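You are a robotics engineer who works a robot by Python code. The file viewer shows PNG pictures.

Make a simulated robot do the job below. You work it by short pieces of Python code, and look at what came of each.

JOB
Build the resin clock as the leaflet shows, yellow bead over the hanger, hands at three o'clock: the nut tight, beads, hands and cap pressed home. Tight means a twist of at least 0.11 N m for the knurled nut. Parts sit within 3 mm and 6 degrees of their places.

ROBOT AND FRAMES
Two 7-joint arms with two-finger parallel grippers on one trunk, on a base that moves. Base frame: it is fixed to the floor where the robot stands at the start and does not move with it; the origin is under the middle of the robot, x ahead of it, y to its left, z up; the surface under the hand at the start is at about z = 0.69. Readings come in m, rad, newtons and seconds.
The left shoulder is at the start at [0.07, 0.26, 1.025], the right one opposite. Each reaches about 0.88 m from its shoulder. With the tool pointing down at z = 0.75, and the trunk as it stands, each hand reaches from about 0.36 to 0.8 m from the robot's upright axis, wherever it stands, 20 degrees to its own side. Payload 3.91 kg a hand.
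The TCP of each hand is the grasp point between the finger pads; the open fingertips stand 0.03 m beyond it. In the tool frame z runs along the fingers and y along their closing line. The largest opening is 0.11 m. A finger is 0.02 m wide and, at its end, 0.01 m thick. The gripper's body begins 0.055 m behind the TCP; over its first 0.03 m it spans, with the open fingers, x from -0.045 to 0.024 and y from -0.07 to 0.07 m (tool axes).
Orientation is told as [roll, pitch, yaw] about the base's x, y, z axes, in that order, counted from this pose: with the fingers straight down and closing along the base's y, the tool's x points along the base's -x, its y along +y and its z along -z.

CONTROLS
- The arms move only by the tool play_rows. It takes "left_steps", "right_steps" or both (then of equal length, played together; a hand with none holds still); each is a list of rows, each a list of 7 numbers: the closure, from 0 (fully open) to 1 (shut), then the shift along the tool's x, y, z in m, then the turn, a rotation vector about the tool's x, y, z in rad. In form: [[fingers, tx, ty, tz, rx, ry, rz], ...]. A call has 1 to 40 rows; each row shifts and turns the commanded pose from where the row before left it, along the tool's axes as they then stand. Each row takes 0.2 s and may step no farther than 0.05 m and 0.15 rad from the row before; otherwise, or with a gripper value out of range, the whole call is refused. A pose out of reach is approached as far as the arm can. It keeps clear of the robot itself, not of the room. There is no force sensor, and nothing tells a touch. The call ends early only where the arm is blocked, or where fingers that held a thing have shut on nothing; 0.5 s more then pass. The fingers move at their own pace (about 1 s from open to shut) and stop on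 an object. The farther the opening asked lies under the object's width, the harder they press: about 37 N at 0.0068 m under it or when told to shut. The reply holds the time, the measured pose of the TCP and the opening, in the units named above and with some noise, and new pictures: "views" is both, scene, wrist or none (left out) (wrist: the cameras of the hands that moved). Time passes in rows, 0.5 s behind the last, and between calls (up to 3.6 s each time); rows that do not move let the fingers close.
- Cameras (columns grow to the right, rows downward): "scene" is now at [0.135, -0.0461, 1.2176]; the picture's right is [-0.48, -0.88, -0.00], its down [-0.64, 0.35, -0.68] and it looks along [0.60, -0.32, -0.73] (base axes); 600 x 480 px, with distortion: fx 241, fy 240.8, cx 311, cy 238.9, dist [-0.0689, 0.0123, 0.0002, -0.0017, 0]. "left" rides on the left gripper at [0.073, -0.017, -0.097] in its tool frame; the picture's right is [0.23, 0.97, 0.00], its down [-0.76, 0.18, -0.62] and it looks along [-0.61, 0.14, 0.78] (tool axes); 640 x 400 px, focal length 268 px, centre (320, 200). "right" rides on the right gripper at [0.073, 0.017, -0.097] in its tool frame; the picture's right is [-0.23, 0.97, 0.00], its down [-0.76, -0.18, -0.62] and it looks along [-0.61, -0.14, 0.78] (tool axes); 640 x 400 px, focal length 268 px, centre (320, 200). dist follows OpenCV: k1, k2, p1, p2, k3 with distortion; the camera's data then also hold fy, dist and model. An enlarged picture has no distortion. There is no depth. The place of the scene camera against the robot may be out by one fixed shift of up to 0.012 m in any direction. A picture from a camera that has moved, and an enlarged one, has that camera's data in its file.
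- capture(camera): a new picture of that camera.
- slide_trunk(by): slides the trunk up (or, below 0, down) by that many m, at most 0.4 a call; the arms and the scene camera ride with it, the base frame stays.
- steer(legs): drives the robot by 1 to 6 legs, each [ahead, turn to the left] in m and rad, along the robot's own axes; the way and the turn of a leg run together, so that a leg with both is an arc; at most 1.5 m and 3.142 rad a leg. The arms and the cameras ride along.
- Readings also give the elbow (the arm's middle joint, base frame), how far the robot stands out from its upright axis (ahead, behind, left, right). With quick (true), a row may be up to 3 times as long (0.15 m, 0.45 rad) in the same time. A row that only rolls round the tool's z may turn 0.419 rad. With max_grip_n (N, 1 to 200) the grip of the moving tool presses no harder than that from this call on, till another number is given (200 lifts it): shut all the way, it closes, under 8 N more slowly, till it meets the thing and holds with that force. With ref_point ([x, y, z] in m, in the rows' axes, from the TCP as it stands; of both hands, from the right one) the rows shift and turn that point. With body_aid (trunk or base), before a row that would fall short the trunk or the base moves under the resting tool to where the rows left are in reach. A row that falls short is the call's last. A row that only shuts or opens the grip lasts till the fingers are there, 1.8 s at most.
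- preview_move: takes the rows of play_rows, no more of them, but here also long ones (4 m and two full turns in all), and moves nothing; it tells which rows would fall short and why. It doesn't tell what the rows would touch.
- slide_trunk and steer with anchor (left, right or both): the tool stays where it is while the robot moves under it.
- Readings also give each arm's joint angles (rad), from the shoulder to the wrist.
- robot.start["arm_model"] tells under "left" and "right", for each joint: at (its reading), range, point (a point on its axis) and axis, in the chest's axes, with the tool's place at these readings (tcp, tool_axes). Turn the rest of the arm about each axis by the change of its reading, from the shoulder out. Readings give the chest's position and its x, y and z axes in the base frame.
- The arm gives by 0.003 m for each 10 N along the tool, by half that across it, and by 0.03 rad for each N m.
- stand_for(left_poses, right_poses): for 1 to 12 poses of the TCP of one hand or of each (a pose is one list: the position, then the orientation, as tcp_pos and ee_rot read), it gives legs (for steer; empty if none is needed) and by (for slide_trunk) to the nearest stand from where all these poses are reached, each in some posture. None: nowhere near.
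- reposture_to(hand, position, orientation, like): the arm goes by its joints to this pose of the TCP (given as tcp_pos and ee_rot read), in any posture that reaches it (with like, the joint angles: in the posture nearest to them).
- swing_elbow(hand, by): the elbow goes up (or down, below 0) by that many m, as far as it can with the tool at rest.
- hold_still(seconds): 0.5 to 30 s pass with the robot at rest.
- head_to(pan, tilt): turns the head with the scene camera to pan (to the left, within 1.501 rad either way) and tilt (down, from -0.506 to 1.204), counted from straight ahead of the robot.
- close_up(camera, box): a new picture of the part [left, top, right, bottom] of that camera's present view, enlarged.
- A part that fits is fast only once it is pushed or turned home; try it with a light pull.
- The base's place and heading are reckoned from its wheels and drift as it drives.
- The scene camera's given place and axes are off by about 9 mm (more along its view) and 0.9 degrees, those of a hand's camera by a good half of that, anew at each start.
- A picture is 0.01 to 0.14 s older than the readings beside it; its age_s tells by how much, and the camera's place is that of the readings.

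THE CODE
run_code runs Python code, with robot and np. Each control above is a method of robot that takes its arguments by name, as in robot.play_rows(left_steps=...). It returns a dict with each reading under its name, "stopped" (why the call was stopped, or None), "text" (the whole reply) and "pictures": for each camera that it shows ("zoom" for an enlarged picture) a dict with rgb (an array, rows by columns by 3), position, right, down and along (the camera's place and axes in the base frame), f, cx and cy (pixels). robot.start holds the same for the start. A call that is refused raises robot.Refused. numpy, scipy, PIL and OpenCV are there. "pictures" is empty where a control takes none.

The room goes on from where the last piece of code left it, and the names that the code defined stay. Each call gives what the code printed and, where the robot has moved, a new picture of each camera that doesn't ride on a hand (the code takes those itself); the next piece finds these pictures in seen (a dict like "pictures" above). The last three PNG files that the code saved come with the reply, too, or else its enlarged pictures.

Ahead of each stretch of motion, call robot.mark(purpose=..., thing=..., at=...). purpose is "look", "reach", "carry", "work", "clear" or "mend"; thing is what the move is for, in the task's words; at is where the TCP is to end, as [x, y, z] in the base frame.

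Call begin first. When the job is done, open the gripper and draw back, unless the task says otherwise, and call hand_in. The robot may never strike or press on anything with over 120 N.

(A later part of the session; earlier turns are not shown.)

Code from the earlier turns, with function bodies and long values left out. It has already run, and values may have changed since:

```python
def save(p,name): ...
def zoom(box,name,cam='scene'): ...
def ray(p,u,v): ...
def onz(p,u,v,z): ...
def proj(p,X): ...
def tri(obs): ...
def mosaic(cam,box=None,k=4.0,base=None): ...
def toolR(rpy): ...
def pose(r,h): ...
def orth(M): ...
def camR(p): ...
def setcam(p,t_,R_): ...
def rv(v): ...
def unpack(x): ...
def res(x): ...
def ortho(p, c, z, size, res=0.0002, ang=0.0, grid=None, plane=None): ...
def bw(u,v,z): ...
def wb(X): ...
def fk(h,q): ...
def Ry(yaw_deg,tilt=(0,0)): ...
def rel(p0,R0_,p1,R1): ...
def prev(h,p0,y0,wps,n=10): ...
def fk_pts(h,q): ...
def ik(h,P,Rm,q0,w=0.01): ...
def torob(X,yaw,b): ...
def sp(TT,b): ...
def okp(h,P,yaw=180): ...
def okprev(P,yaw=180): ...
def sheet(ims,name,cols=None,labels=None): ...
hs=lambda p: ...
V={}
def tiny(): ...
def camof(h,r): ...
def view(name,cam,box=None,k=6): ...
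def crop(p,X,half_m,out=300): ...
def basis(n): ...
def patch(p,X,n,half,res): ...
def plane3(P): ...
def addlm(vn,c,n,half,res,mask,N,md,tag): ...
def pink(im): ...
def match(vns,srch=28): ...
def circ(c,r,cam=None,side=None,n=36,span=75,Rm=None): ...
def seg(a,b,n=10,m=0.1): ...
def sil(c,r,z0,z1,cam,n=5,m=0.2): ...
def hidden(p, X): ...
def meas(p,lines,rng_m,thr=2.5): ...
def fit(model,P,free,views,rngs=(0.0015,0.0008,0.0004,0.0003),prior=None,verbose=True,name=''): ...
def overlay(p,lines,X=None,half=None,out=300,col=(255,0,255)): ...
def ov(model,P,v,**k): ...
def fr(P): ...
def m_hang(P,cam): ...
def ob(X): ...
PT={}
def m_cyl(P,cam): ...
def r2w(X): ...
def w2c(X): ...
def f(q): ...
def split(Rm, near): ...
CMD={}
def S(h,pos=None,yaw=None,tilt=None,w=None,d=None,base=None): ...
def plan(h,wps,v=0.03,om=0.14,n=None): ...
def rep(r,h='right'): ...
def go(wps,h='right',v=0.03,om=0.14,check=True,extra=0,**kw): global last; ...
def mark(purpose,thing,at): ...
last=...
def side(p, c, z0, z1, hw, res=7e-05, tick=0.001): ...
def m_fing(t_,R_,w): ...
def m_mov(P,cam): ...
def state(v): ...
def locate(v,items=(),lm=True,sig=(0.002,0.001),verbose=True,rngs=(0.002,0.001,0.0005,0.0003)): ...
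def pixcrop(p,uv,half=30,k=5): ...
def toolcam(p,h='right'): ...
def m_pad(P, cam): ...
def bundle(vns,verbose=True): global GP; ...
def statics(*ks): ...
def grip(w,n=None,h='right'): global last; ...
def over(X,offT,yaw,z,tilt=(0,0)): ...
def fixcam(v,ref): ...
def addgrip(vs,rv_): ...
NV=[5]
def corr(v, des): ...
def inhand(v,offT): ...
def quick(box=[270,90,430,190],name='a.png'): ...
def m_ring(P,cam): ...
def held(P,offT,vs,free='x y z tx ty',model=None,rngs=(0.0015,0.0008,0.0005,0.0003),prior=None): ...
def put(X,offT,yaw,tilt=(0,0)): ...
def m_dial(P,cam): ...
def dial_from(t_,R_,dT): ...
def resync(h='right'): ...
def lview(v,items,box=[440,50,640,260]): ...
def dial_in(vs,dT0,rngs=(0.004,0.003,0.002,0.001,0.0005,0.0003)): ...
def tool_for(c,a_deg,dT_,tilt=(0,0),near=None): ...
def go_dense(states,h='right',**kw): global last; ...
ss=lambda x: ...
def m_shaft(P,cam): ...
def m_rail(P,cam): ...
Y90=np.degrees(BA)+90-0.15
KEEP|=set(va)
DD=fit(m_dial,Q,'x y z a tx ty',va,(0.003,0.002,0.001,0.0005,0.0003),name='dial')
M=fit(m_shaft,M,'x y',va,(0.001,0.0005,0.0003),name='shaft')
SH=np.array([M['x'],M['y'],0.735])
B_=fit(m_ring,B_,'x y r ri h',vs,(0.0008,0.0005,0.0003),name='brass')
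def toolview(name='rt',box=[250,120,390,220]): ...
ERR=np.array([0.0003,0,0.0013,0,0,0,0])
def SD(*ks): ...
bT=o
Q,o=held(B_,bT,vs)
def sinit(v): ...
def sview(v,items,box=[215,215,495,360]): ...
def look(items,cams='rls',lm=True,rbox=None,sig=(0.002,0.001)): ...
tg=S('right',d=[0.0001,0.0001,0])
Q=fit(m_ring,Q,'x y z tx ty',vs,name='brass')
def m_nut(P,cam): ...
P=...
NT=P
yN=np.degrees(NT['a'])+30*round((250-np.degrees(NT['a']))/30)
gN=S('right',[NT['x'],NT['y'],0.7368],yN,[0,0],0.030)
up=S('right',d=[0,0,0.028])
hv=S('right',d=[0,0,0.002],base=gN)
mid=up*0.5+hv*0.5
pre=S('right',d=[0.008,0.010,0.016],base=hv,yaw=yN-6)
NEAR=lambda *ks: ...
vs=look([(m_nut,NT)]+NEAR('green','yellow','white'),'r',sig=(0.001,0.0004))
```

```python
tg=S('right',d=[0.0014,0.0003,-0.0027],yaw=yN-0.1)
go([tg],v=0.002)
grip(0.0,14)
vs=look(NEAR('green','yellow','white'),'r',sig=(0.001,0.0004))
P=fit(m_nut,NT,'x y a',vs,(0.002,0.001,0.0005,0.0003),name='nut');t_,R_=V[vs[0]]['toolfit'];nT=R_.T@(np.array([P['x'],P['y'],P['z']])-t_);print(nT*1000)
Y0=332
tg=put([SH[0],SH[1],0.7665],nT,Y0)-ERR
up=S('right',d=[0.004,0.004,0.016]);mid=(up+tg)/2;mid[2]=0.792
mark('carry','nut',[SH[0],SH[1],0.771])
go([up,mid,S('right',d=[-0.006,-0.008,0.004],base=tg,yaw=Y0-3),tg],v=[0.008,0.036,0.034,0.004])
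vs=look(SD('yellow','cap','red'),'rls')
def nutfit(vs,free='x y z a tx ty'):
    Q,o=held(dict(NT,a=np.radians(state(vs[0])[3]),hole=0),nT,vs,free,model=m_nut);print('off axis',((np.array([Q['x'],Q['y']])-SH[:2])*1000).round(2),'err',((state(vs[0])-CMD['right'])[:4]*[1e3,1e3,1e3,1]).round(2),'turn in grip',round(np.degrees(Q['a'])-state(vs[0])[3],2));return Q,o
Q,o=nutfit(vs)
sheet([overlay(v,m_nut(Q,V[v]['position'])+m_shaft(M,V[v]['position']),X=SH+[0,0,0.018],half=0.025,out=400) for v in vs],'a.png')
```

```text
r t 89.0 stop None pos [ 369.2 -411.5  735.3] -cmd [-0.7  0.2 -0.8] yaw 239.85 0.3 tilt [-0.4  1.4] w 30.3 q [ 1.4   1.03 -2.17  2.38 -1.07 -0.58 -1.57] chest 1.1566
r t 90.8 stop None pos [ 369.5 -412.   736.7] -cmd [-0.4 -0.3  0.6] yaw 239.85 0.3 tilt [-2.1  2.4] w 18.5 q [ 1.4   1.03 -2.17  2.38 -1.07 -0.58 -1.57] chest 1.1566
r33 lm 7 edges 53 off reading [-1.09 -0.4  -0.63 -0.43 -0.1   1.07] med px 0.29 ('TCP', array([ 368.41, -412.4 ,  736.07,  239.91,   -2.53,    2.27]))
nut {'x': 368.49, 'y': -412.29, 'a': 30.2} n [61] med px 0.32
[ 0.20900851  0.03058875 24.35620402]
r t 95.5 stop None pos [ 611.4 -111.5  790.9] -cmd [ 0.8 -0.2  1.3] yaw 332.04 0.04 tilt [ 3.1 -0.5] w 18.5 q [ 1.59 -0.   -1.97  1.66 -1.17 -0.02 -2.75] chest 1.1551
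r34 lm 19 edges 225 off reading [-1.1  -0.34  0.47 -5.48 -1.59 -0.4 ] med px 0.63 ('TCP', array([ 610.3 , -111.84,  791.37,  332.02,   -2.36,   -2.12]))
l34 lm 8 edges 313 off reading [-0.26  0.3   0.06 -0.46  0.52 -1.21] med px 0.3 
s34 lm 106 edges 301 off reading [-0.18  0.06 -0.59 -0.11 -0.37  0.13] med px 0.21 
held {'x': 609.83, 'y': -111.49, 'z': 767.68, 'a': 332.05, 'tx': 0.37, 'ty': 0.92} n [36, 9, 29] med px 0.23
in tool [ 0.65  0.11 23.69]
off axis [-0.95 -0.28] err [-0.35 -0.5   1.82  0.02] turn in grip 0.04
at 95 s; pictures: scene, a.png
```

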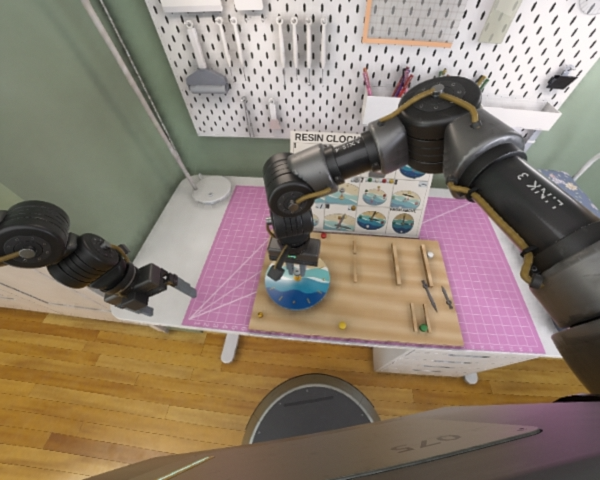

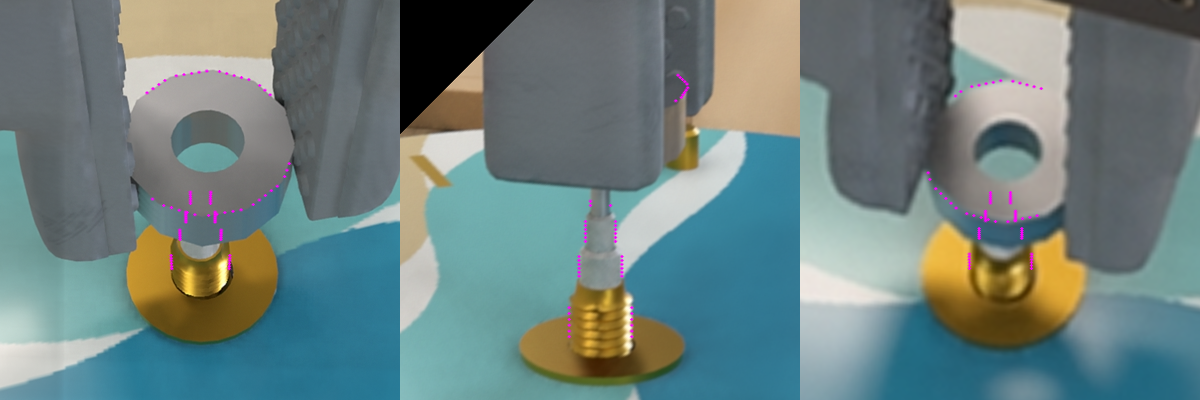

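```python
nT=np.array([0.00035,0.00005,0.02415])
def nutfit(vs,free='x y z a tx ty',pz=0.0003):
    Q,o=held(dict(NT,a=np.radians(state(vs[0])[3]+SLIP[0]),hole=0),nT,vs,free,model=m_nut,prior={'z':pz});print('off axis',((np.array([Q['x'],Q['y']])-SH[:2])*1000).round(2),'err',((state(vs[0])-CMD['right'])[:4]*[1e3,1e3,1e3,1]).round(2),'turn in grip',round(np.degrees(Q['a'])-state(vs[0])[3],2));return Q,o
SLIP=[0]
tg=put([SH[0],SH[1],0.7490],nT,Y0)-np.array([0.0,-0.0002,0.0015,0,0,0,0])
go([S('right',d=[0,0,0.011],base=tg),S('right',d=[0,0,0.003],base=tg),tg],v=[0.004,0.004,0.002])
M['zmin']=0.751
vs=look(SD('yellow','cap','red'),'rls');Q,o=nutfit(vs)
sheet([overlay(v,m_nut(Q,V[v]['position'])+m_shaft(M,V[v]['position']),X=SH+[0,0,0.01],half=0.02,out=400) for v in vs],'a.png')
```

```text
r t 97.4 stop None pos [ 610.8 -112.1  772.9] -cmd [-0.3 -0.9  1.2] yaw 332.04 0.04 tilt [-1.9 -3.5] w 18.5 q [ 1.56 -0.01 -1.99  1.63 -1.15 -0.04 -2.77] chest 1.1551
r35 lm 14 edges 212 off reading [-0.25  0.62  0.69 -1.38  2.8   0.48] med px 0.66 ('TCP', array([ 610.55, -111.48,  773.59,  332.07,   -3.26,   -0.73]))
l35 lm 9 edges 260 off reading [-0.11  0.09  0.16  0.61  1.53 -1.41] med px 0.31 
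s35 lm 106 edges 267 off reading [-0.22 -0.27 -0.55  0.19 -0.38  0.22] med px 0.17 
held {'x': 609.97, 'y': -111.09, 'z': 750.08, 'a': 332.12, 'tx': 0.36, 'ty': 1.01} n [36, 9, 29] med px 0.3
in tool [ 0.74  0.13 23.52]
off axis [-0.81  0.13] err [-0.52 -0.25  1.94  0.07] turn in grip 0.05
at 97 s; pictures: scene, a.png
```

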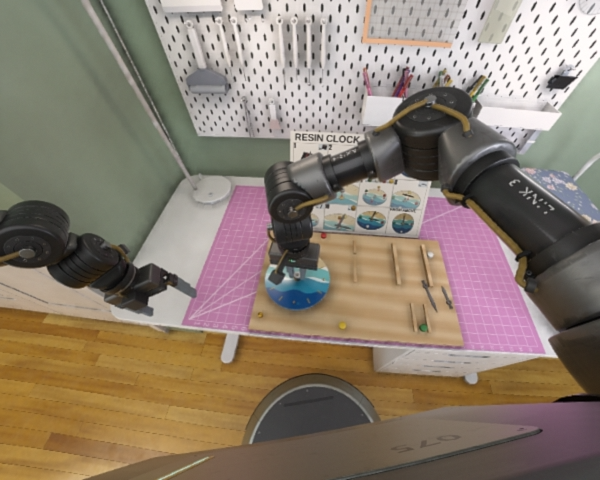

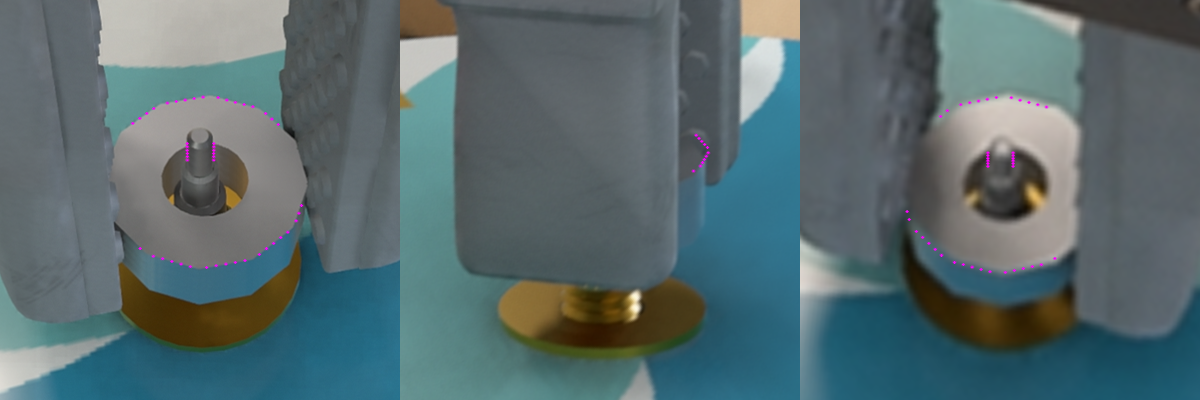

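```python
nT=np.array([0.00045,0.00005,0.0240])
tg=S('right',d=[0.0005,0.0002,-0.0055])
go([S('right',d=[0.0005,0.0002,-0.0015]),tg],v=[0.001,0.0015])
vs=look(SD('yellow','cap','red'),'rls');Q,o=nutfit(vs)
sheet([overlay(v,m_nut(Q,V[v]['position'])+m_shaft(M,V[v]['position']),X=SH+[0,0,0.008],half=0.02,out=400) for v in vs],'a.png')
```

```text
r t 98.7 stop None pos [ 610.2 -110.8  768. ] -cmd [-1.4  0.2  1.8] yaw 332.21 0.21 tilt [-3.5  1.9] w 18.0 q [ 1.55 -0.02 -2.    1.62 -1.15 -0.04 -2.78] chest 1.1551
r36 lm 14 edges 214 off reading [ 0.14 -0.08  0.38 -0.69 -3.27 -1.93] med px 0.74 ('TCP', array([ 610.34, -110.88,  768.38,  332.1 ,   -4.23,   -1.39]))
l36 lm 9 edges 251 off reading [ 0.03  0.22 -0.59 -0.55  2.56 -1.41] med px 0.44 
s36 lm 107 edges 269 off reading [-0.14 -0.06 -0.62 -0.01 -0.33  0.05] med px 0.19 
held {'x': 610.2, 'y': -110.65, 'z': 745.43, 'a': 325.21, 'tx': 0.66, 'ty': 1.31} n [35, 6, 28] med px 0.33
in tool [ 0.32  0.21 22.95]
off axis [-0.58  0.57] err [-1.22  0.14  2.23  0.1 ] turn in grip -6.89
at 99 s; pictures: scene, a.png
```

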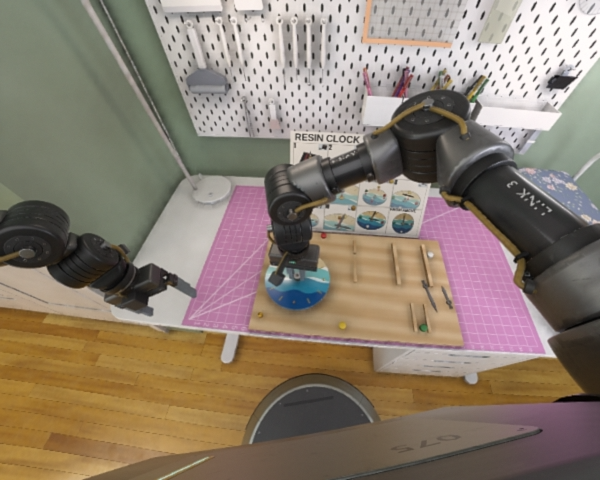

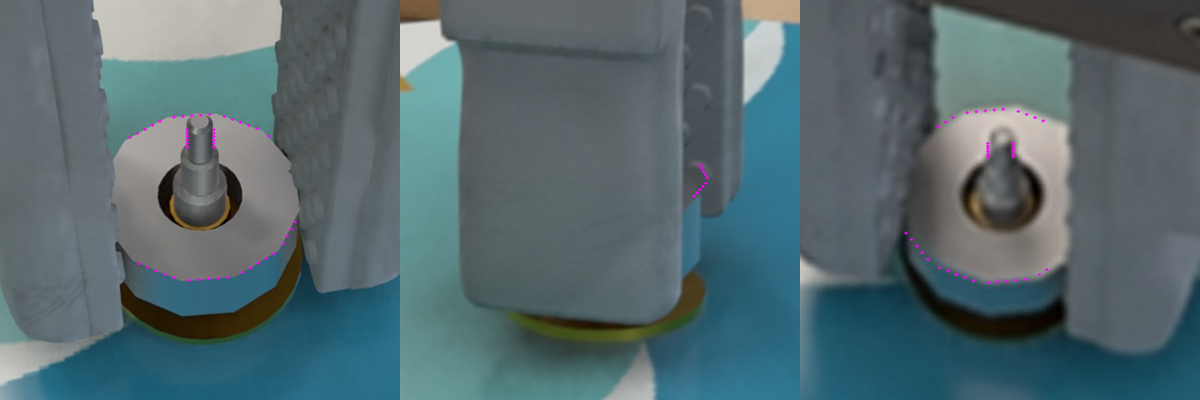

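```python
nT=np.array([0.0002,0.0001,0.0233]);SLIP=[-7]
def turn(deg,dz,step=14,dxy=(0,0),**kw):
    c0=CMD['right'].copy();ctr=c0[:3]+Ry(c0[3])@nT;n=int(np.ceil(abs(deg)/step))
    go_dense([put(ctr+np.array([dxy[0],dxy[1],0])*min(1,3*s)+[0,0,dz*s],nT,c0[3]+deg*s) for s in np.linspace(0,1,n+1)[1:]],**kw)
mark('work','nut',[SH[0],SH[1],0.764])
turn(-86,-0.0007,step=8.4,dxy=(-0.0002,0))
vs=look(SD('yellow','cap','red'),'rls');Q,o=nutfit(vs,pz=0.002)
D_=fit(m_dial,DD,'x y z a tx ty',vs[1:],(0.002,0.001,0.0005,0.0003),name='dial')
sheet([overlay(v,m_nut(Q,V[v]['position'])+m_shaft(M,V[v]['position']),X=SH+[0,0,0.008],half=0.02,out=450) for v in vs[:1]]+[side(vs[1],SH,0.727,0.7585,0.018)],'a.png')
```

```text
r t 101.3 stop None pos [ 610.6 -110.8  767.6] -cmd [-0.5  0.2  2.1] yaw 245.75 -0.25 tilt [ 4.7 -6.5] w 18.0 q [ 1.49  0.01 -1.92  1.61 -1.22 -0.1  -1.3 ] chest 1.1555
r37 lm 1 edges 271 off reading [ 0.21  0.02  0.35 -5.13  0.85  6.63] med px 0.68 ('TCP', array([ 610.81, -110.78,  767.95,  246.13,   -0.35,   -5.66]))
l37 lm 8 edges 253 off reading [ 0.16  0.37  0.01  0.14  2.37 -1.33] med px 0.28 
s37 lm 105 edges 338 off reading [ 0.16  0.32 -0.47 -0.35  0.04  0.07] med px 0.22 
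held {'x': 610.82, 'y': -111.23, 'z': 743.77, 'a': 239.15, 'tx': 0.27, 'ty': -0.38} n [34, 28, 0] med px 0.15
in tool [-0.46  0.06 24.18]
off axis [ 0.04 -0.01] err [-0.25  0.2   2.5   0.13] turn in grip -6.98
dial {'x': 610.25, 'y': -111.05, 'z': 732.06, 'a': -23.72, 'tx': 0.07, 'ty': -0.08} n [161, 181] med px 0.2
at 101 s; pictures: scene, a.png
```

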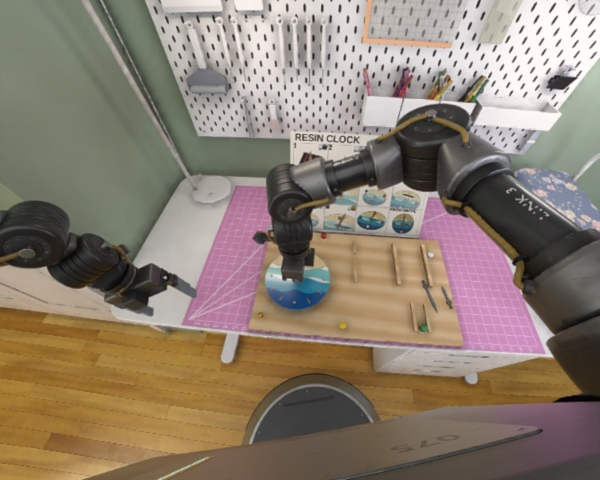

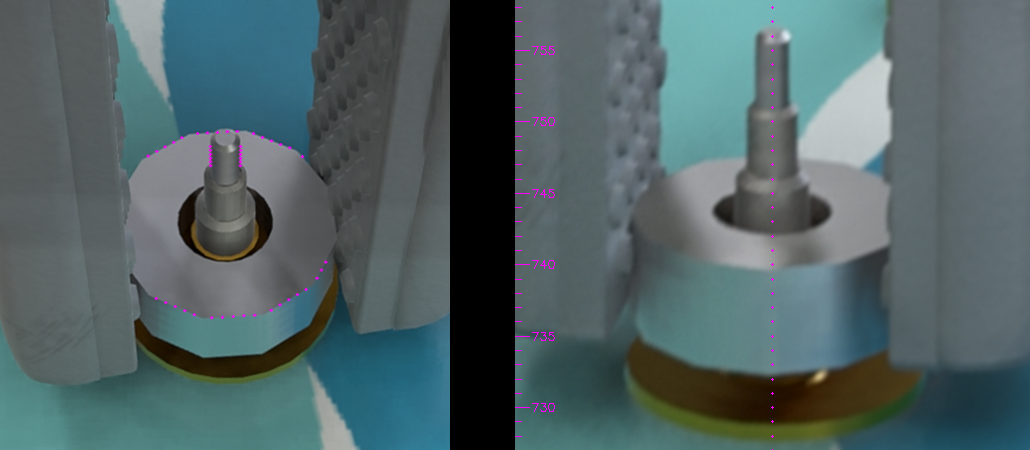

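```python
nT=np.array([-0.00035,0.00005,0.0242])
def roll(deg,dz=0,dxy=(0,0),rate=0.3,**kw):
    global last
    c=CMD['right'].copy();g=float(np.clip(1-c[6]/0.11,0,1));a=-np.radians(deg);d=Ry(c[3],c[4:6]).T@np.array([dxy[0],dxy[1],dz]);a0=np.sign(a)*min(0.14,abs(a))
    rows=[[g]+[float(x) for x in d]+[0.,0.,float(a0)]];n=int(np.ceil(abs(a-a0)/rate))
    rows+=[[g,0.,0.,0.,0.,0.,float((a-a0)/n)] for _ in range(n)]
    last=robot.play_rows(right_steps=rows,**kw);c[:3]+=[dxy[0],dxy[1],dz];c[3]+=deg;CMD['right']=c;rep(last)
    if last['stopped']: print(last['text'])
print(CMD['right'][:2]-SH[:2])
roll(-236,-0.0007,SH[:2]-CMD['right'][:2]+[0.0001,0])
vs=look(SD('yellow','cap','red'),'rls')
def nutz(vs):
    X=inhand(vs[0],nT);best=[]
    Q=fit(m_nut,dict(NT,x=SH[0],y=SH[1],z=X[2],a=np.radians(state(vs[0])[3]+SLIP[0]),hole=0,tx=0,ty=0),'x y z a',vs,(0.0015,0.001,0.0006,0.0004,0.0003),prior={'x':3e-5,'y':3e-5},name='nut')
    t_,R_=V[vs[0]]['toolfit'];print('in tool',(R_.T@(np.array([Q['x'],Q['y'],Q['z']])-t_)*1000).round(2),'turn in grip',round(np.degrees(Q['a'])-state(vs[0])[3],2),'err',((state(vs[0])-CMD['right'])[:4]*[1e3,1e3,1e3,1]).round(2))
    D_=fit(m_dial,DD,'x y z a tx ty',vs[1:],(0.003,0.002,0.001,0.0005,0.0003),name='dial')
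    sheet([overlay(v,m_nut(Q,V[v]['position'])+m_shaft(M,V[v]['position']),X=SH+[0,0,0.008],half=0.02,out=450) for v in vs[:1]]+[side(vs[1],SH,0.727,0.7585,0.018)],'a.png');return Q,D_
Q,D_=nutz(vs)
```

```text
[0.00028321 0.00023169]
r t 105.1 stop None pos [ 610.8 -111.3  767.2] -cmd [-0.1 -0.1  2.4] yaw 9.91 -0.09 tilt [-3.9 -0.7] w 18.0 q [ 1.44  0.02 -1.84  1.58 -1.3  -0.13  2.78] chest 1.1558
r38 lm 12 edges 273 off reading [-0.46  0.16 -0.34 -0.36 -2.89 -1.57] med px 0.88 ('TCP', array([ 610.34, -111.14,  766.86,    9.82,   -4.3 ,   -3.57]))
l38 lm 8 edges 254 off reading [-0.06  0.36  0.07 -0.1   1.39  0.47] med px 0.29 
s38 lm 107 edges 279 off reading [ 0.16  0.06 -0.51 -0.09 -0.1   0.01] med px 0.2 
nut {'x': 610.76, 'y': -111.13, 'z': 743.08, 'a': 2.91} n [31, 10, 15] med px 0.22
in tool [-0.35  0.05 23.78] turn in grip -6.92 err [-0.54  0.08  2.11 -0.18]
dial {'x': 610.26, 'y': -111.0, 'z': 732.1, 'a': -23.72, 'tx': 0.01, 'ty': -0.07} n [174, 163] med px 0.2
at 105 s; pictures: scene, a.png
```

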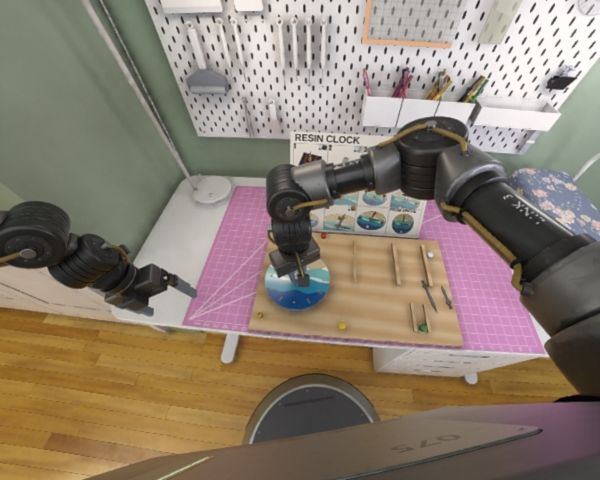

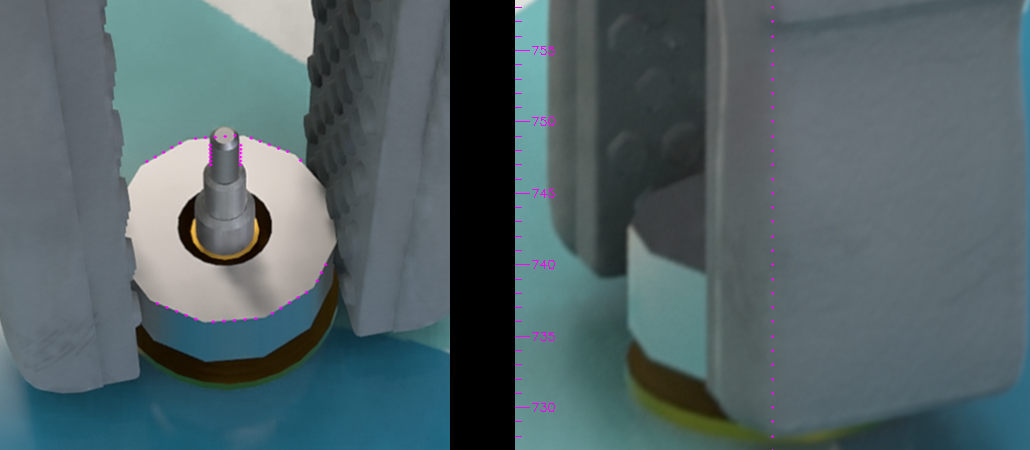

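```python
def regrip(deg,dz,force):
    global last
    c=CMD['right'].copy();g=1-0.029/0.11;a=-np.radians(deg);n=int(np.ceil((abs(a)-0.14)/0.41))
    rows=[[g]+[0.]*6,[g,0.,0.,-dz,0.,0.,-0.14]]+[[g,0.,0.,0.,0.,0.,float((a+0.14)/n)] for _ in range(n)]
    last=robot.play_rows(right_steps=rows);c[2]+=dz;c[3]+=deg;c[6]=0.029;CMD['right']=c;rep(last)
    assert not last['stopped'],last['text']
    grip(0.0,force)
regrip(323,0.0022,14);SLIP=[0];nT=np.array([0,0,0.025])
roll(-323,-0.0017,rate=0.36)
vs=look(SD('yellow','cap','red'),'rls');Q,D_=nutz(vs)
```

```text
r t 109.0 stop None pos [ 610.3 -112.1  768.7] -cmd [-0.6 -0.9  1.8] yaw 333.36 0.36 tilt [ 1.3 -1.8] w 28.9 q [ 1.72 -0.12 -2.29  1.67 -0.83  0.08 -2.67] chest 1.1555
r t 110.8 stop None pos [ 610.5 -110.6  768.3] -cmd [-0.4  0.6  1.3] yaw 333.24 0.24 tilt [ 2.7 -1.4] w 18.6 q [ 1.71 -0.12 -2.28  1.67 -0.83  0.08 -2.66] chest 1.1555
r t 114.8 stop None pos [ 610.6 -110.8  765.9] -cmd [-0.3  0.4  0.7] yaw 9.74 -0.26 tilt [-2.3 -4.4] w 18.0 q [ 1.44  0.02 -1.84  1.59 -1.31 -0.14  2.79] chest 1.1545
r39 lm 12 edges 290 off reading [-0.36 -0.4   0.27 -0.65 -2.39  1.61] med px 0.8 ('TCP', array([ 610.24, -111.2 ,  766.17,    9.83,   -2.92,   -6.84]))
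l39 lm 8 edges 255 off reading [-0.18 -0.04 -0.37 -0.43  2.26 -1.26] med px 0.39 
s39 lm 107 edges 279 off reading [-0.09  0.34 -0.69 -0.48 -0.42 -0.09] med px 0.21 
nut {'x': 610.78, 'y': -111.19, 'z': 741.8, 'a': 17.15} n [33, 14, 12] med px 0.27
in tool [-0.38  0.02 24.37] turn in grip 7.32 err [-0.64  0.01  0.92 -0.17]
dial {'x': 610.31, 'y': -111.04, 'z': 732.1, 'a': -23.76, 'tx': 0.03, 'ty': -0.03} n [174, 163] med px 0.22
at 115 s; pictures: scene, a.png
```

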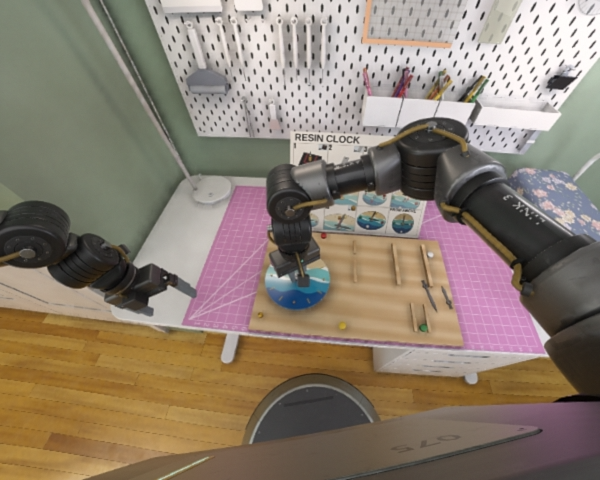

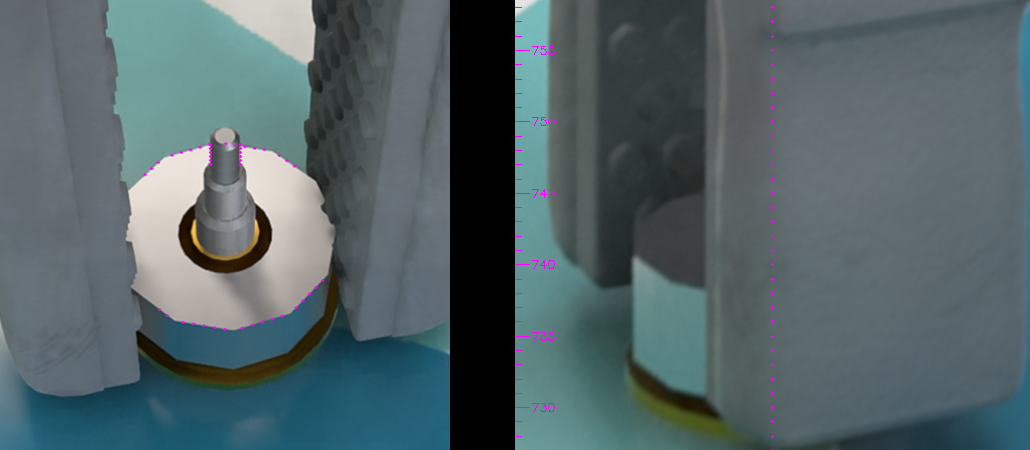

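```python
regrip(330,0.0006,14);SLIP=[7.3];nT=np.array([0,0,0.025])
roll(-274,-0.0012,rate=0.33)
vs=look(SD('yellow','cap','red'),'rls');Q,D_=nutz(vs)
```

```text
r t 118.8 stop None pos [ 611.  -111.   766.1] -cmd [0.1 0.2 0.2] yaw 340.4 0.4 tilt [ 2.5 -1.9] w 28.9 q [ 1.73 -0.13 -2.31  1.67 -0.8   0.09 -2.78] chest 1.1539
r t 120.3 stop None pos [ 610.9 -112.   767. ] -cmd [ 0.  -0.8  1.1] yaw 340.29 0.29 tilt [4.4 0.5] w 19.3 q [ 1.73 -0.13 -2.31  1.67 -0.8   0.09 -2.78] chest 1.1539
r t 124.0 stop None pos [ 610.8 -110.2  765.8] -cmd [-0.1  1.   1.1] yaw 66.0 0.0 tilt [ 1.6 -6.2] w 18.3 q [ 1.49  0.   -1.93  1.61 -1.21 -0.1   1.84] chest 1.1567
r40 lm 4 edges 265 off reading [ 0.23 -0.23 -0.22 -6.25  5.12  1.02] med px 0.7 ('TCP', array([ 611.03, -110.43,  765.58,   66.06,   -4.63,   -1.07]))
l40 lm 6 edges 160 off reading [ 1.4  -0.66 -0.23  4.12  9.34 -1.32] med px 0.39 
s40 lm 107 edges 325 off reading [ 0.57  0.35 -0.48 -0.4   0.38 -0.23] med px 0.23 
nut {'x': 610.89, 'y': -111.03, 'z': 740.68, 'a': 64.68} n [32, 28, 0] med px 0.56
in tool [ 0.51 -0.04 24.9 ] turn in grip -1.38 err [0.15 0.79 0.93 0.06]
dial {'x': 610.24, 'y': -111.13, 'z': 731.72, 'a': -23.65, 'tx': 0.74, 'ty': -0.02} n [161, 166] med px 0.28
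at 124 s; pictures: scene, a.png
```

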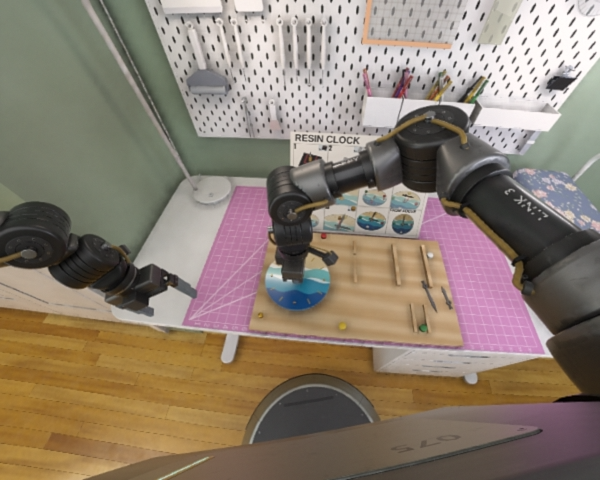

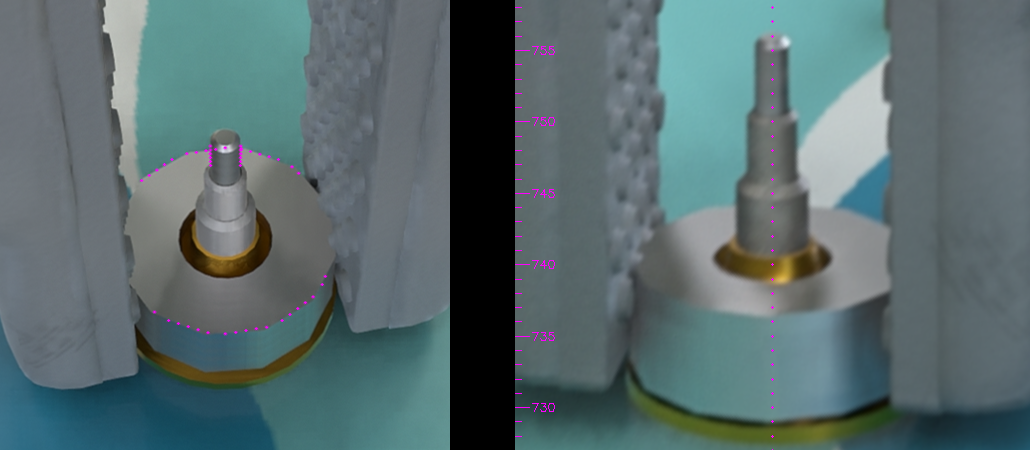

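```python
def dial_scene(v):
    locate(v,NEAR('yellow','cap','red','green','white'),verbose=False);return fit(m_dial,DD,'x y z a tx ty',[v],(0.003,0.002,0.001,0.0005,0.0003),name='dial by scene')
dial_scene(vs[2])
roll(-56,-0.0003,rate=0.2)
vs=look(SD('yellow','cap','red'),'rls');Q,D_=nutz(vs);dial_scene(vs[2])
```

```text
dial by scene {'x': 609.95, 'y': -111.29, 'z': 732.51, 'a': -23.68, 'tx': 0.58, 'ty': -0.51} n [168] med px 0.14
r t 126.0 stop None pos [ 611.5 -111.4  764.7] -cmd [ 0.6 -0.2  0.3] yaw 9.86 -0.14 tilt [ 5.3 -7.2] w 18.3 q [ 1.45  0.02 -1.85  1.59 -1.28 -0.14  2.79] chest 1.1564
r41 lm 12 edges 256 off reading [ 0.01  0.33  0.67 -6.4   7.32 -3.95] med px 0.78 ('TCP', array([ 611.51, -111.07,  765.37,    9.63,   -1.1 ,    0.11]))
l41 lm 8 edges 185 off reading [ 2.41  0.54 -2.26 -0.53 14.56 -0.84] med px 0.59 
s41 lm 106 edges 277 off reading [ 0.87  0.67 -0.46 -0.64  0.71 -0.35] med px 0.25 
nut {'x': 610.88, 'y': -111.22, 'z': 740.69, 'a': 7.76} n [33, 12, 16] med px 0.49
in tool [ 0.64 -0.02 24.68] turn in grip -1.87 err [ 0.63  0.15  1.02 -0.37]
dial {'x': 610.22, 'y': -111.16, 'z': 731.97, 'a': -23.72, 'tx': 0.39, 'ty': 0.12} n [174, 166] med px 0.3
dial by scene {'x': 609.93, 'y': -111.25, 'z': 732.54, 'a': -23.62, 'tx': 0.55, 'ty': -0.77} n [163] med px 0.16
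at 126 s; pictures: scene, a.png
```

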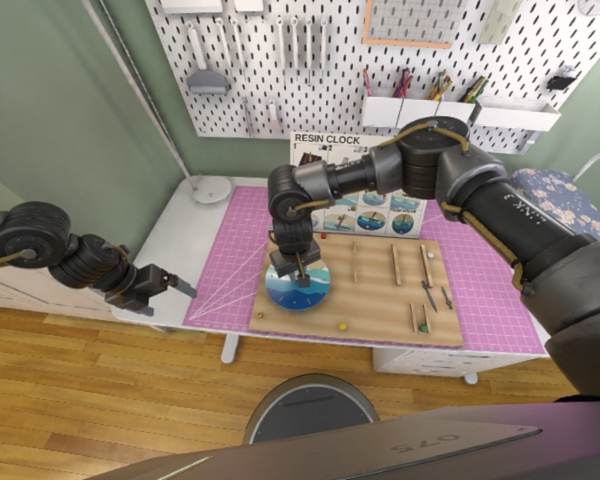

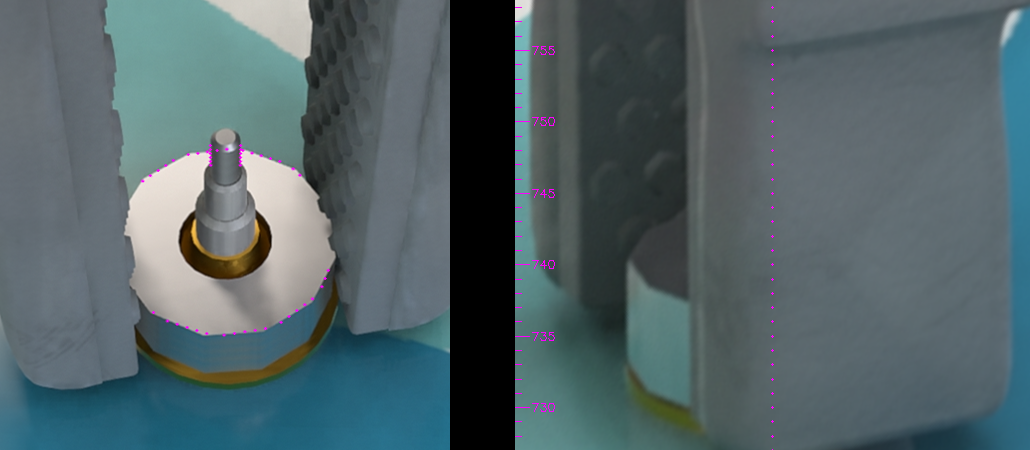

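```python
regrip(120,0.0004,14);SLIP=[-1.9]
vs=look(SD('yellow','cap','red'),'rls');Q,D_=nutz(vs);dial_scene(vs[2])
roll(-20,-0.001,rate=0.12)
vs=look(SD('yellow','cap','red'),'rls')
def nutang(vs):
    best=None
    for a in (0,10,20):
        Q=fit(m_nut,dict(NT,x=SH[0],y=SH[1],z=0.7404,a=np.radians(state(vs[0])[3]+a),hole=1,tx=0,ty=0),'x y a',vs[:1],(0.001,0.0006,0.0004,0.0003,0.0002),verbose=False)
        p=V[vs[0]];u,n,ok=meas(p,m_nut(Q,p['position']),0.0003);e=np.mean(np.minimum(abs(((proj(p,np.concatenate(m_nut(Q,p['position'])))-u)*n).sum(1))[ok],1.5))
        if best is None or e<best[0]: best=(e,Q)
    a=np.degrees(best[1]['a']);SLIP[0]=(a-state(vs[0])[3]+15)%30-15;print('nut angle mod 30',round(a%30,2),'in grip',round(SLIP[0],2),'fit',round(best[0],2))
nutang(vs);Q,D_=nutz(vs);dial_scene(vs[2])
```

```text
r t 128.1 stop None pos [ 610.6 -111.7  766.7] -cmd [-0.3 -0.5  2. ] yaw 130.12 0.12 tilt [-2.2 -0.5] w 29.2 q [ 1.63 -0.07 -2.15  1.64 -0.99  0.02  0.81] chest 1.1564
r t 129.7 stop None pos [ 611.1 -111.6  766.2] -cmd [ 0.2 -0.4  1.4] yaw 130.23 0.23 tilt [-3.1 -2.6] w 18.7 q [ 1.63 -0.07 -2.15  1.64 -0.99  0.02  0.81] chest 1.1564
r42 lm 17 edges 244 off reading [-0.08  0.45 -0.31 -1.92  2.75 -0.21] med px 0.76 ('TCP', array([ 611.02, -111.15,  765.89,  130.22,   -4.97,    0.17]))
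l42 lm 9 edges 233 off reading [ 0.48  0.08 -0.19  0.3   2.53 -1.36] med px 0.34 
s42 lm 102 edges 258 off reading [ 0.9   0.51 -0.41 -0.41  0.8  -0.3 ] med px 0.23 
nut {'x': 610.88, 'y': -111.14, 'z': 740.66, 'a': 121.66} n [36, 14, 0] med px 0.31
in tool [-0.19  0.02 25.23] turn in grip -8.56 err [0.14 0.06 1.14 0.22]
dial {'x': 610.2, 'y': -111.08, 'z': 732.03, 'a': -23.76, 'tx': 0.08, 'ty': -0.0} n [160, 154] med px 0.18
dial by scene {'x': 610.13, 'y': -111.2, 'z': 731.98, 'a': -23.72, 'tx': 0.07, 'ty': -0.28} n [153] med px 0.14
r t 131.6 stop None pos [ 611.3 -112.3  765.1] -cmd [ 0.4 -1.1  1.3] yaw 110.01 0.01 tilt [ 0.9 -8.2] w 18.7 q [ 1.61 -0.05 -2.11  1.64 -1.03  0.    1.15] chest 1.1521
r43 lm 13 edges 220 off reading [-0.55  1.27  0.66 -8.69  3.42  1.11] med px 0.87 ('TCP', array([ 610.75, -111.03,  765.76,  110.07,   -7.82,   -4.78]))
l43 lm 7 edges 238 off reading [ 0.42 -0.24 -0.18  0.96  2.63 -1.52] med px 0.35 
s43 lm 106 edges 272 off reading [ 0.76  0.35 -0.42 -0.27  0.68 -0.37] med px 0.23 
nut angle mod 30 11.53 in grip -8.54 fit 0.66
nut {'x': 610.8, 'y': -111.06, 'z': 740.57, 'a': 101.43} n [36, 19, 0] med px 0.34
in tool [-0.18  0.01 25.19] turn in grip -8.64 err [-0.13  0.19  2.01  0.07]
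dial {'x': 610.2, 'y': -111.05, 'z': 732.03, 'a': -23.74, 'tx': 0.08, 'ty': 0.01} n [157, 162] med px 0.2
dial by scene {'x': 610.17, 'y': -111.15, 'z': 731.88, 'a': -23.69, 'tx': 0.12, 'ty': -0.15} n [162] med px 0.15
at 132 s; pictures: scene, a.png
```

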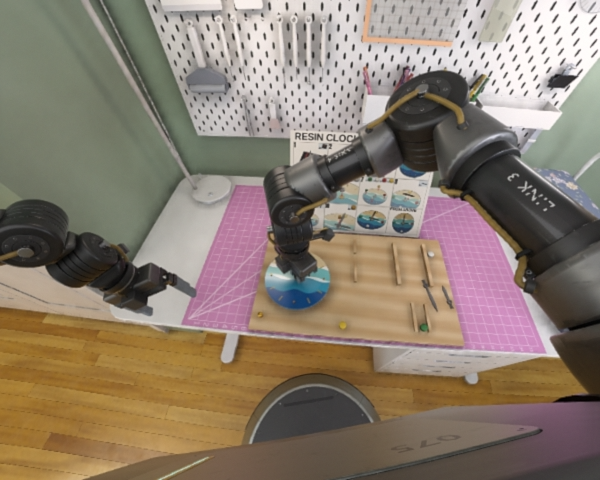

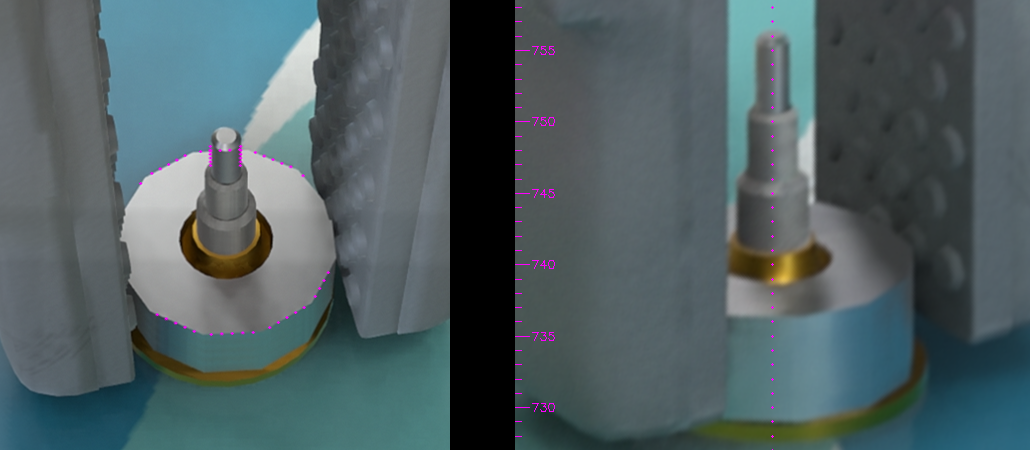

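```python
roll(-44,-0.0001,rate=0.16)
vs=look(SD('yellow','cap','red'),'rls');nutang(vs);Q,D_=nutz(vs);dial_scene(vs[2])
```

```text
r t 133.1 stop None pos [ 611.2 -112.3  764.9] -cmd [ 0.3 -1.1  1.2] yaw 65.83 -0.17 tilt [-0.4 -0.9] w 18.7 q [ 1.54 -0.01 -1.99  1.62 -1.16 -0.05  1.86] chest 1.1539
r44 lm 4 edges 269 off reading [-0.61  1.16  0.62 -2.88 -3.37  4.71] med px 1.02 ('TCP', array([ 610.59, -111.14,  765.52,   66.1 ,   -3.28,   -4.3 ]))
l44 lm 8 edges 254 off reading [ 0.83  0.15  0.36  1.84  4.62 -1.23] med px 0.36 
s44 lm 107 edges 328 off reading [ 0.78  0.3  -0.25 -0.28  0.66 -0.37] med px 0.23 
nut angle mod 30 27.38 in grip -8.73 fit 0.66
nut {'x': 610.78, 'y': -111.08, 'z': 740.42, 'a': 57.34} n [36, 32, 0] med px 0.19
in tool [-0.17 -0.01 25.1 ] turn in grip -8.76 err [-0.29  0.07  1.87  0.1 ]
dial {'x': 610.18, 'y': -111.07, 'z': 732.06, 'a': -23.76, 'tx': 0.0, 'ty': -0.13} n [159, 171] med px 0.21
dial by scene {'x': 609.95, 'y': -111.14, 'z': 732.24, 'a': -23.72, 'tx': -0.04, 'ty': -0.34} n [171] med px 0.15
at 133 s; pictures: scene, a.png
```

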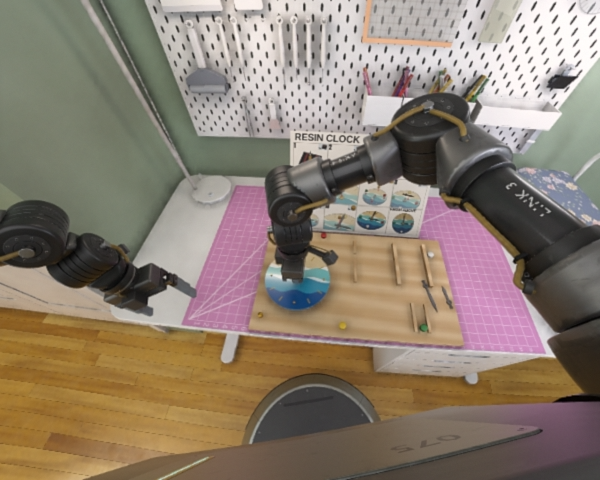

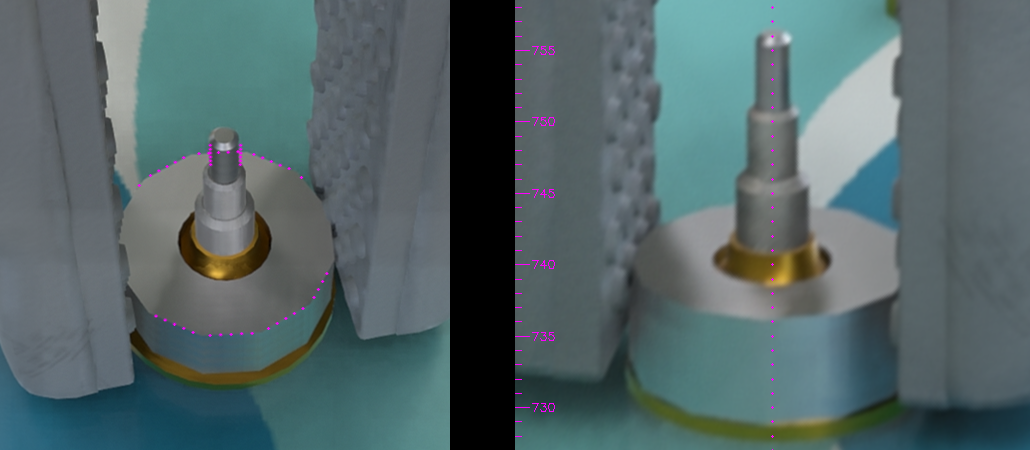

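```python
roll(-50,-0.0001,rate=0.15)
vs=look(SD('yellow','cap','red'),'rls');nutang(vs);Q,D_=nutz(vs);dial_scene(vs[2])
```

```text
r t 134.6 stop None pos [ 610.2 -111.2  764.6] -cmd [-0.7  0.   1. ] yaw 16.21 0.21 tilt [-4.  -4.3] w 18.7 q [ 1.46  0.01 -1.87  1.59 -1.27 -0.12  2.69] chest 1.1534
r45 lm 10 edges 288 off reading [ 0.44  0.16  0.36 -0.47 -3.57  4.8 ] med px 0.76 ('TCP', array([ 610.64, -111.04,  764.96,   16.49,   -4.4 ,   -7.87]))
l45 lm 8 edges 251 off reading [-0.2   0.01 -0.13  0.73  2.01 -0.19] med px 0.36 
s45 lm 107 edges 277 off reading [ 0.86  0.19 -0.35 -0.1   0.72 -0.34] med px 0.2 
nut angle mod 30 7.59 in grip -8.9 fit 0.6
nut {'x': 610.79, 'y': -111.1, 'z': 740.42, 'a': 7.52} n [34, 15, 25] med px 0.29
in tool [ 0.02  0.06 24.53] turn in grip -8.97 err [-0.24  0.18  1.41  0.49]
dial {'x': 610.15, 'y': -111.07, 'z': 732.06, 'a': -23.86, 'tx': 0.03, 'ty': -0.03} n [168, 159] med px 0.23
dial by scene {'x': 610.14, 'y': -111.15, 'z': 731.89, 'a': -23.83, 'tx': 0.13, 'ty': -0.21} n [160] med px 0.17
at 135 s; pictures: scene, a.png
```

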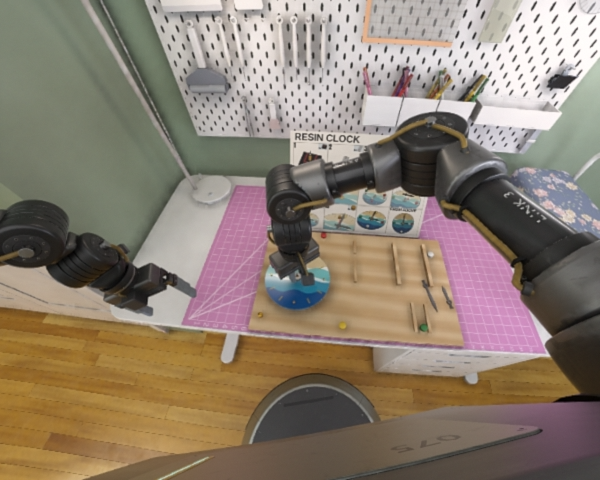

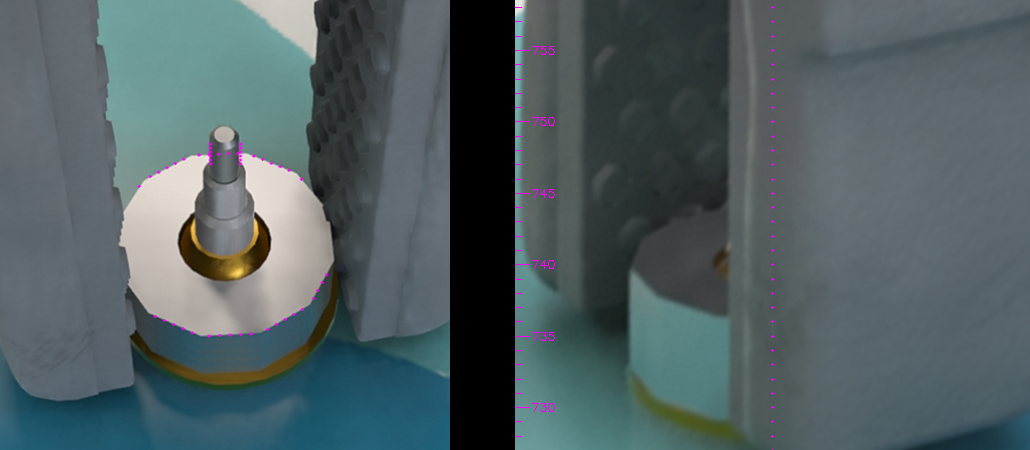

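```python
regrip(120,0.0011,14)
vs=look(SD('yellow','cap','red'),'rls');nutang(vs);dial_scene(vs[2])
roll(-22,-0.001,rate=0.12)
vs=look(SD('yellow','cap','red'),'rls');nutang(vs);Q,D_=nutz(vs);dial_scene(vs[2])
```

```text
r t 136.8 stop None pos [ 608.7 -112.2  766.3] -cmd [-2.2 -1.   1.6] yaw 136.42 0.42 tilt [ 0.8 -3.5] w 29.3 q [ 1.64 -0.07 -2.16  1.65 -0.97  0.02  0.71] chest 1.1578
r t 138.3 stop None pos [ 611.4 -111.1  766.1] -cmd [0.5 0.1 1.4] yaw 136.31 0.31 tilt [ 3.6 -3.5] w 19.3 q [ 1.63 -0.06 -2.16  1.64 -0.97  0.02  0.71] chest 1.1578
r46 lm 17 edges 250 off reading [-1.06  0.41 -0.42 -3.01  0.1   3.28] med px 0.97 ('TCP', array([ 610.34, -110.69,  765.68,  136.49,    0.62,   -3.35]))
l46 lm 9 edges 235 off reading [ 0.12 -0.15 -0.74  0.14  2.91 -0.75] med px 0.35 
s46 lm 102 edges 256 off reading [ 1.    0.43 -0.34 -0.37  1.   -0.43] med px 0.21 
nut angle mod 30 7.55 in grip -8.95 fit 0.75
dial by scene {'x': 610.15, 'y': -111.23, 'z': 731.88, 'a': -23.9, 'tx': 0.18, 'ty': -0.29} n [153] med px 0.15
r t 139.7 stop None pos [ 611.1 -111.8  764.3] -cmd [ 0.2 -0.6  0.6] yaw 114.25 0.25 tilt [ 3.4 -5.1] w 18.3 q [ 1.61 -0.05 -2.11  1.64 -1.02 -0.    1.07] chest 1.1554
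r47 lm 12 edges 114 off reading [-0.11  0.79  0.71 -1.59  2.02  0.75] med px 0.82 ('TCP', array([ 610.99, -111.01,  765.01,  114.29,    1.79,   -3.03]))
l47 lm 8 edges 189 off reading [ 0.47 -0.72 -1.26 -0.21  4.57 -1.65] med px 0.33 
s47 lm 103 edges 251 off reading [ 0.72 -0.18 -0.42  0.18  0.61 -0.18] med px 0.2 
nut angle mod 30 1.39 in grip 7.1 fit 0.66
nut {'x': 611.18, 'y': -111.13, 'z': 739.99, 'a': 121.53} n [35, 12, 0] med px 0.12
in tool [ 0.2  -0.04 25.02] turn in grip 7.24 err [0.11 0.21 1.36 0.29]
dial {'x': 610.18, 'y': -111.14, 'z': 731.79, 'a': -24.33, 'tx': 0.15, 'ty': 0.07} n [160, 158] med px 0.24
dial by scene {'x': 610.3, 'y': -111.17, 'z': 731.79, 'a': -24.36, 'tx': 0.18, 'ty': -0.16} n [158] med px 0.14
at 140 s; pictures: scene, a.png
```

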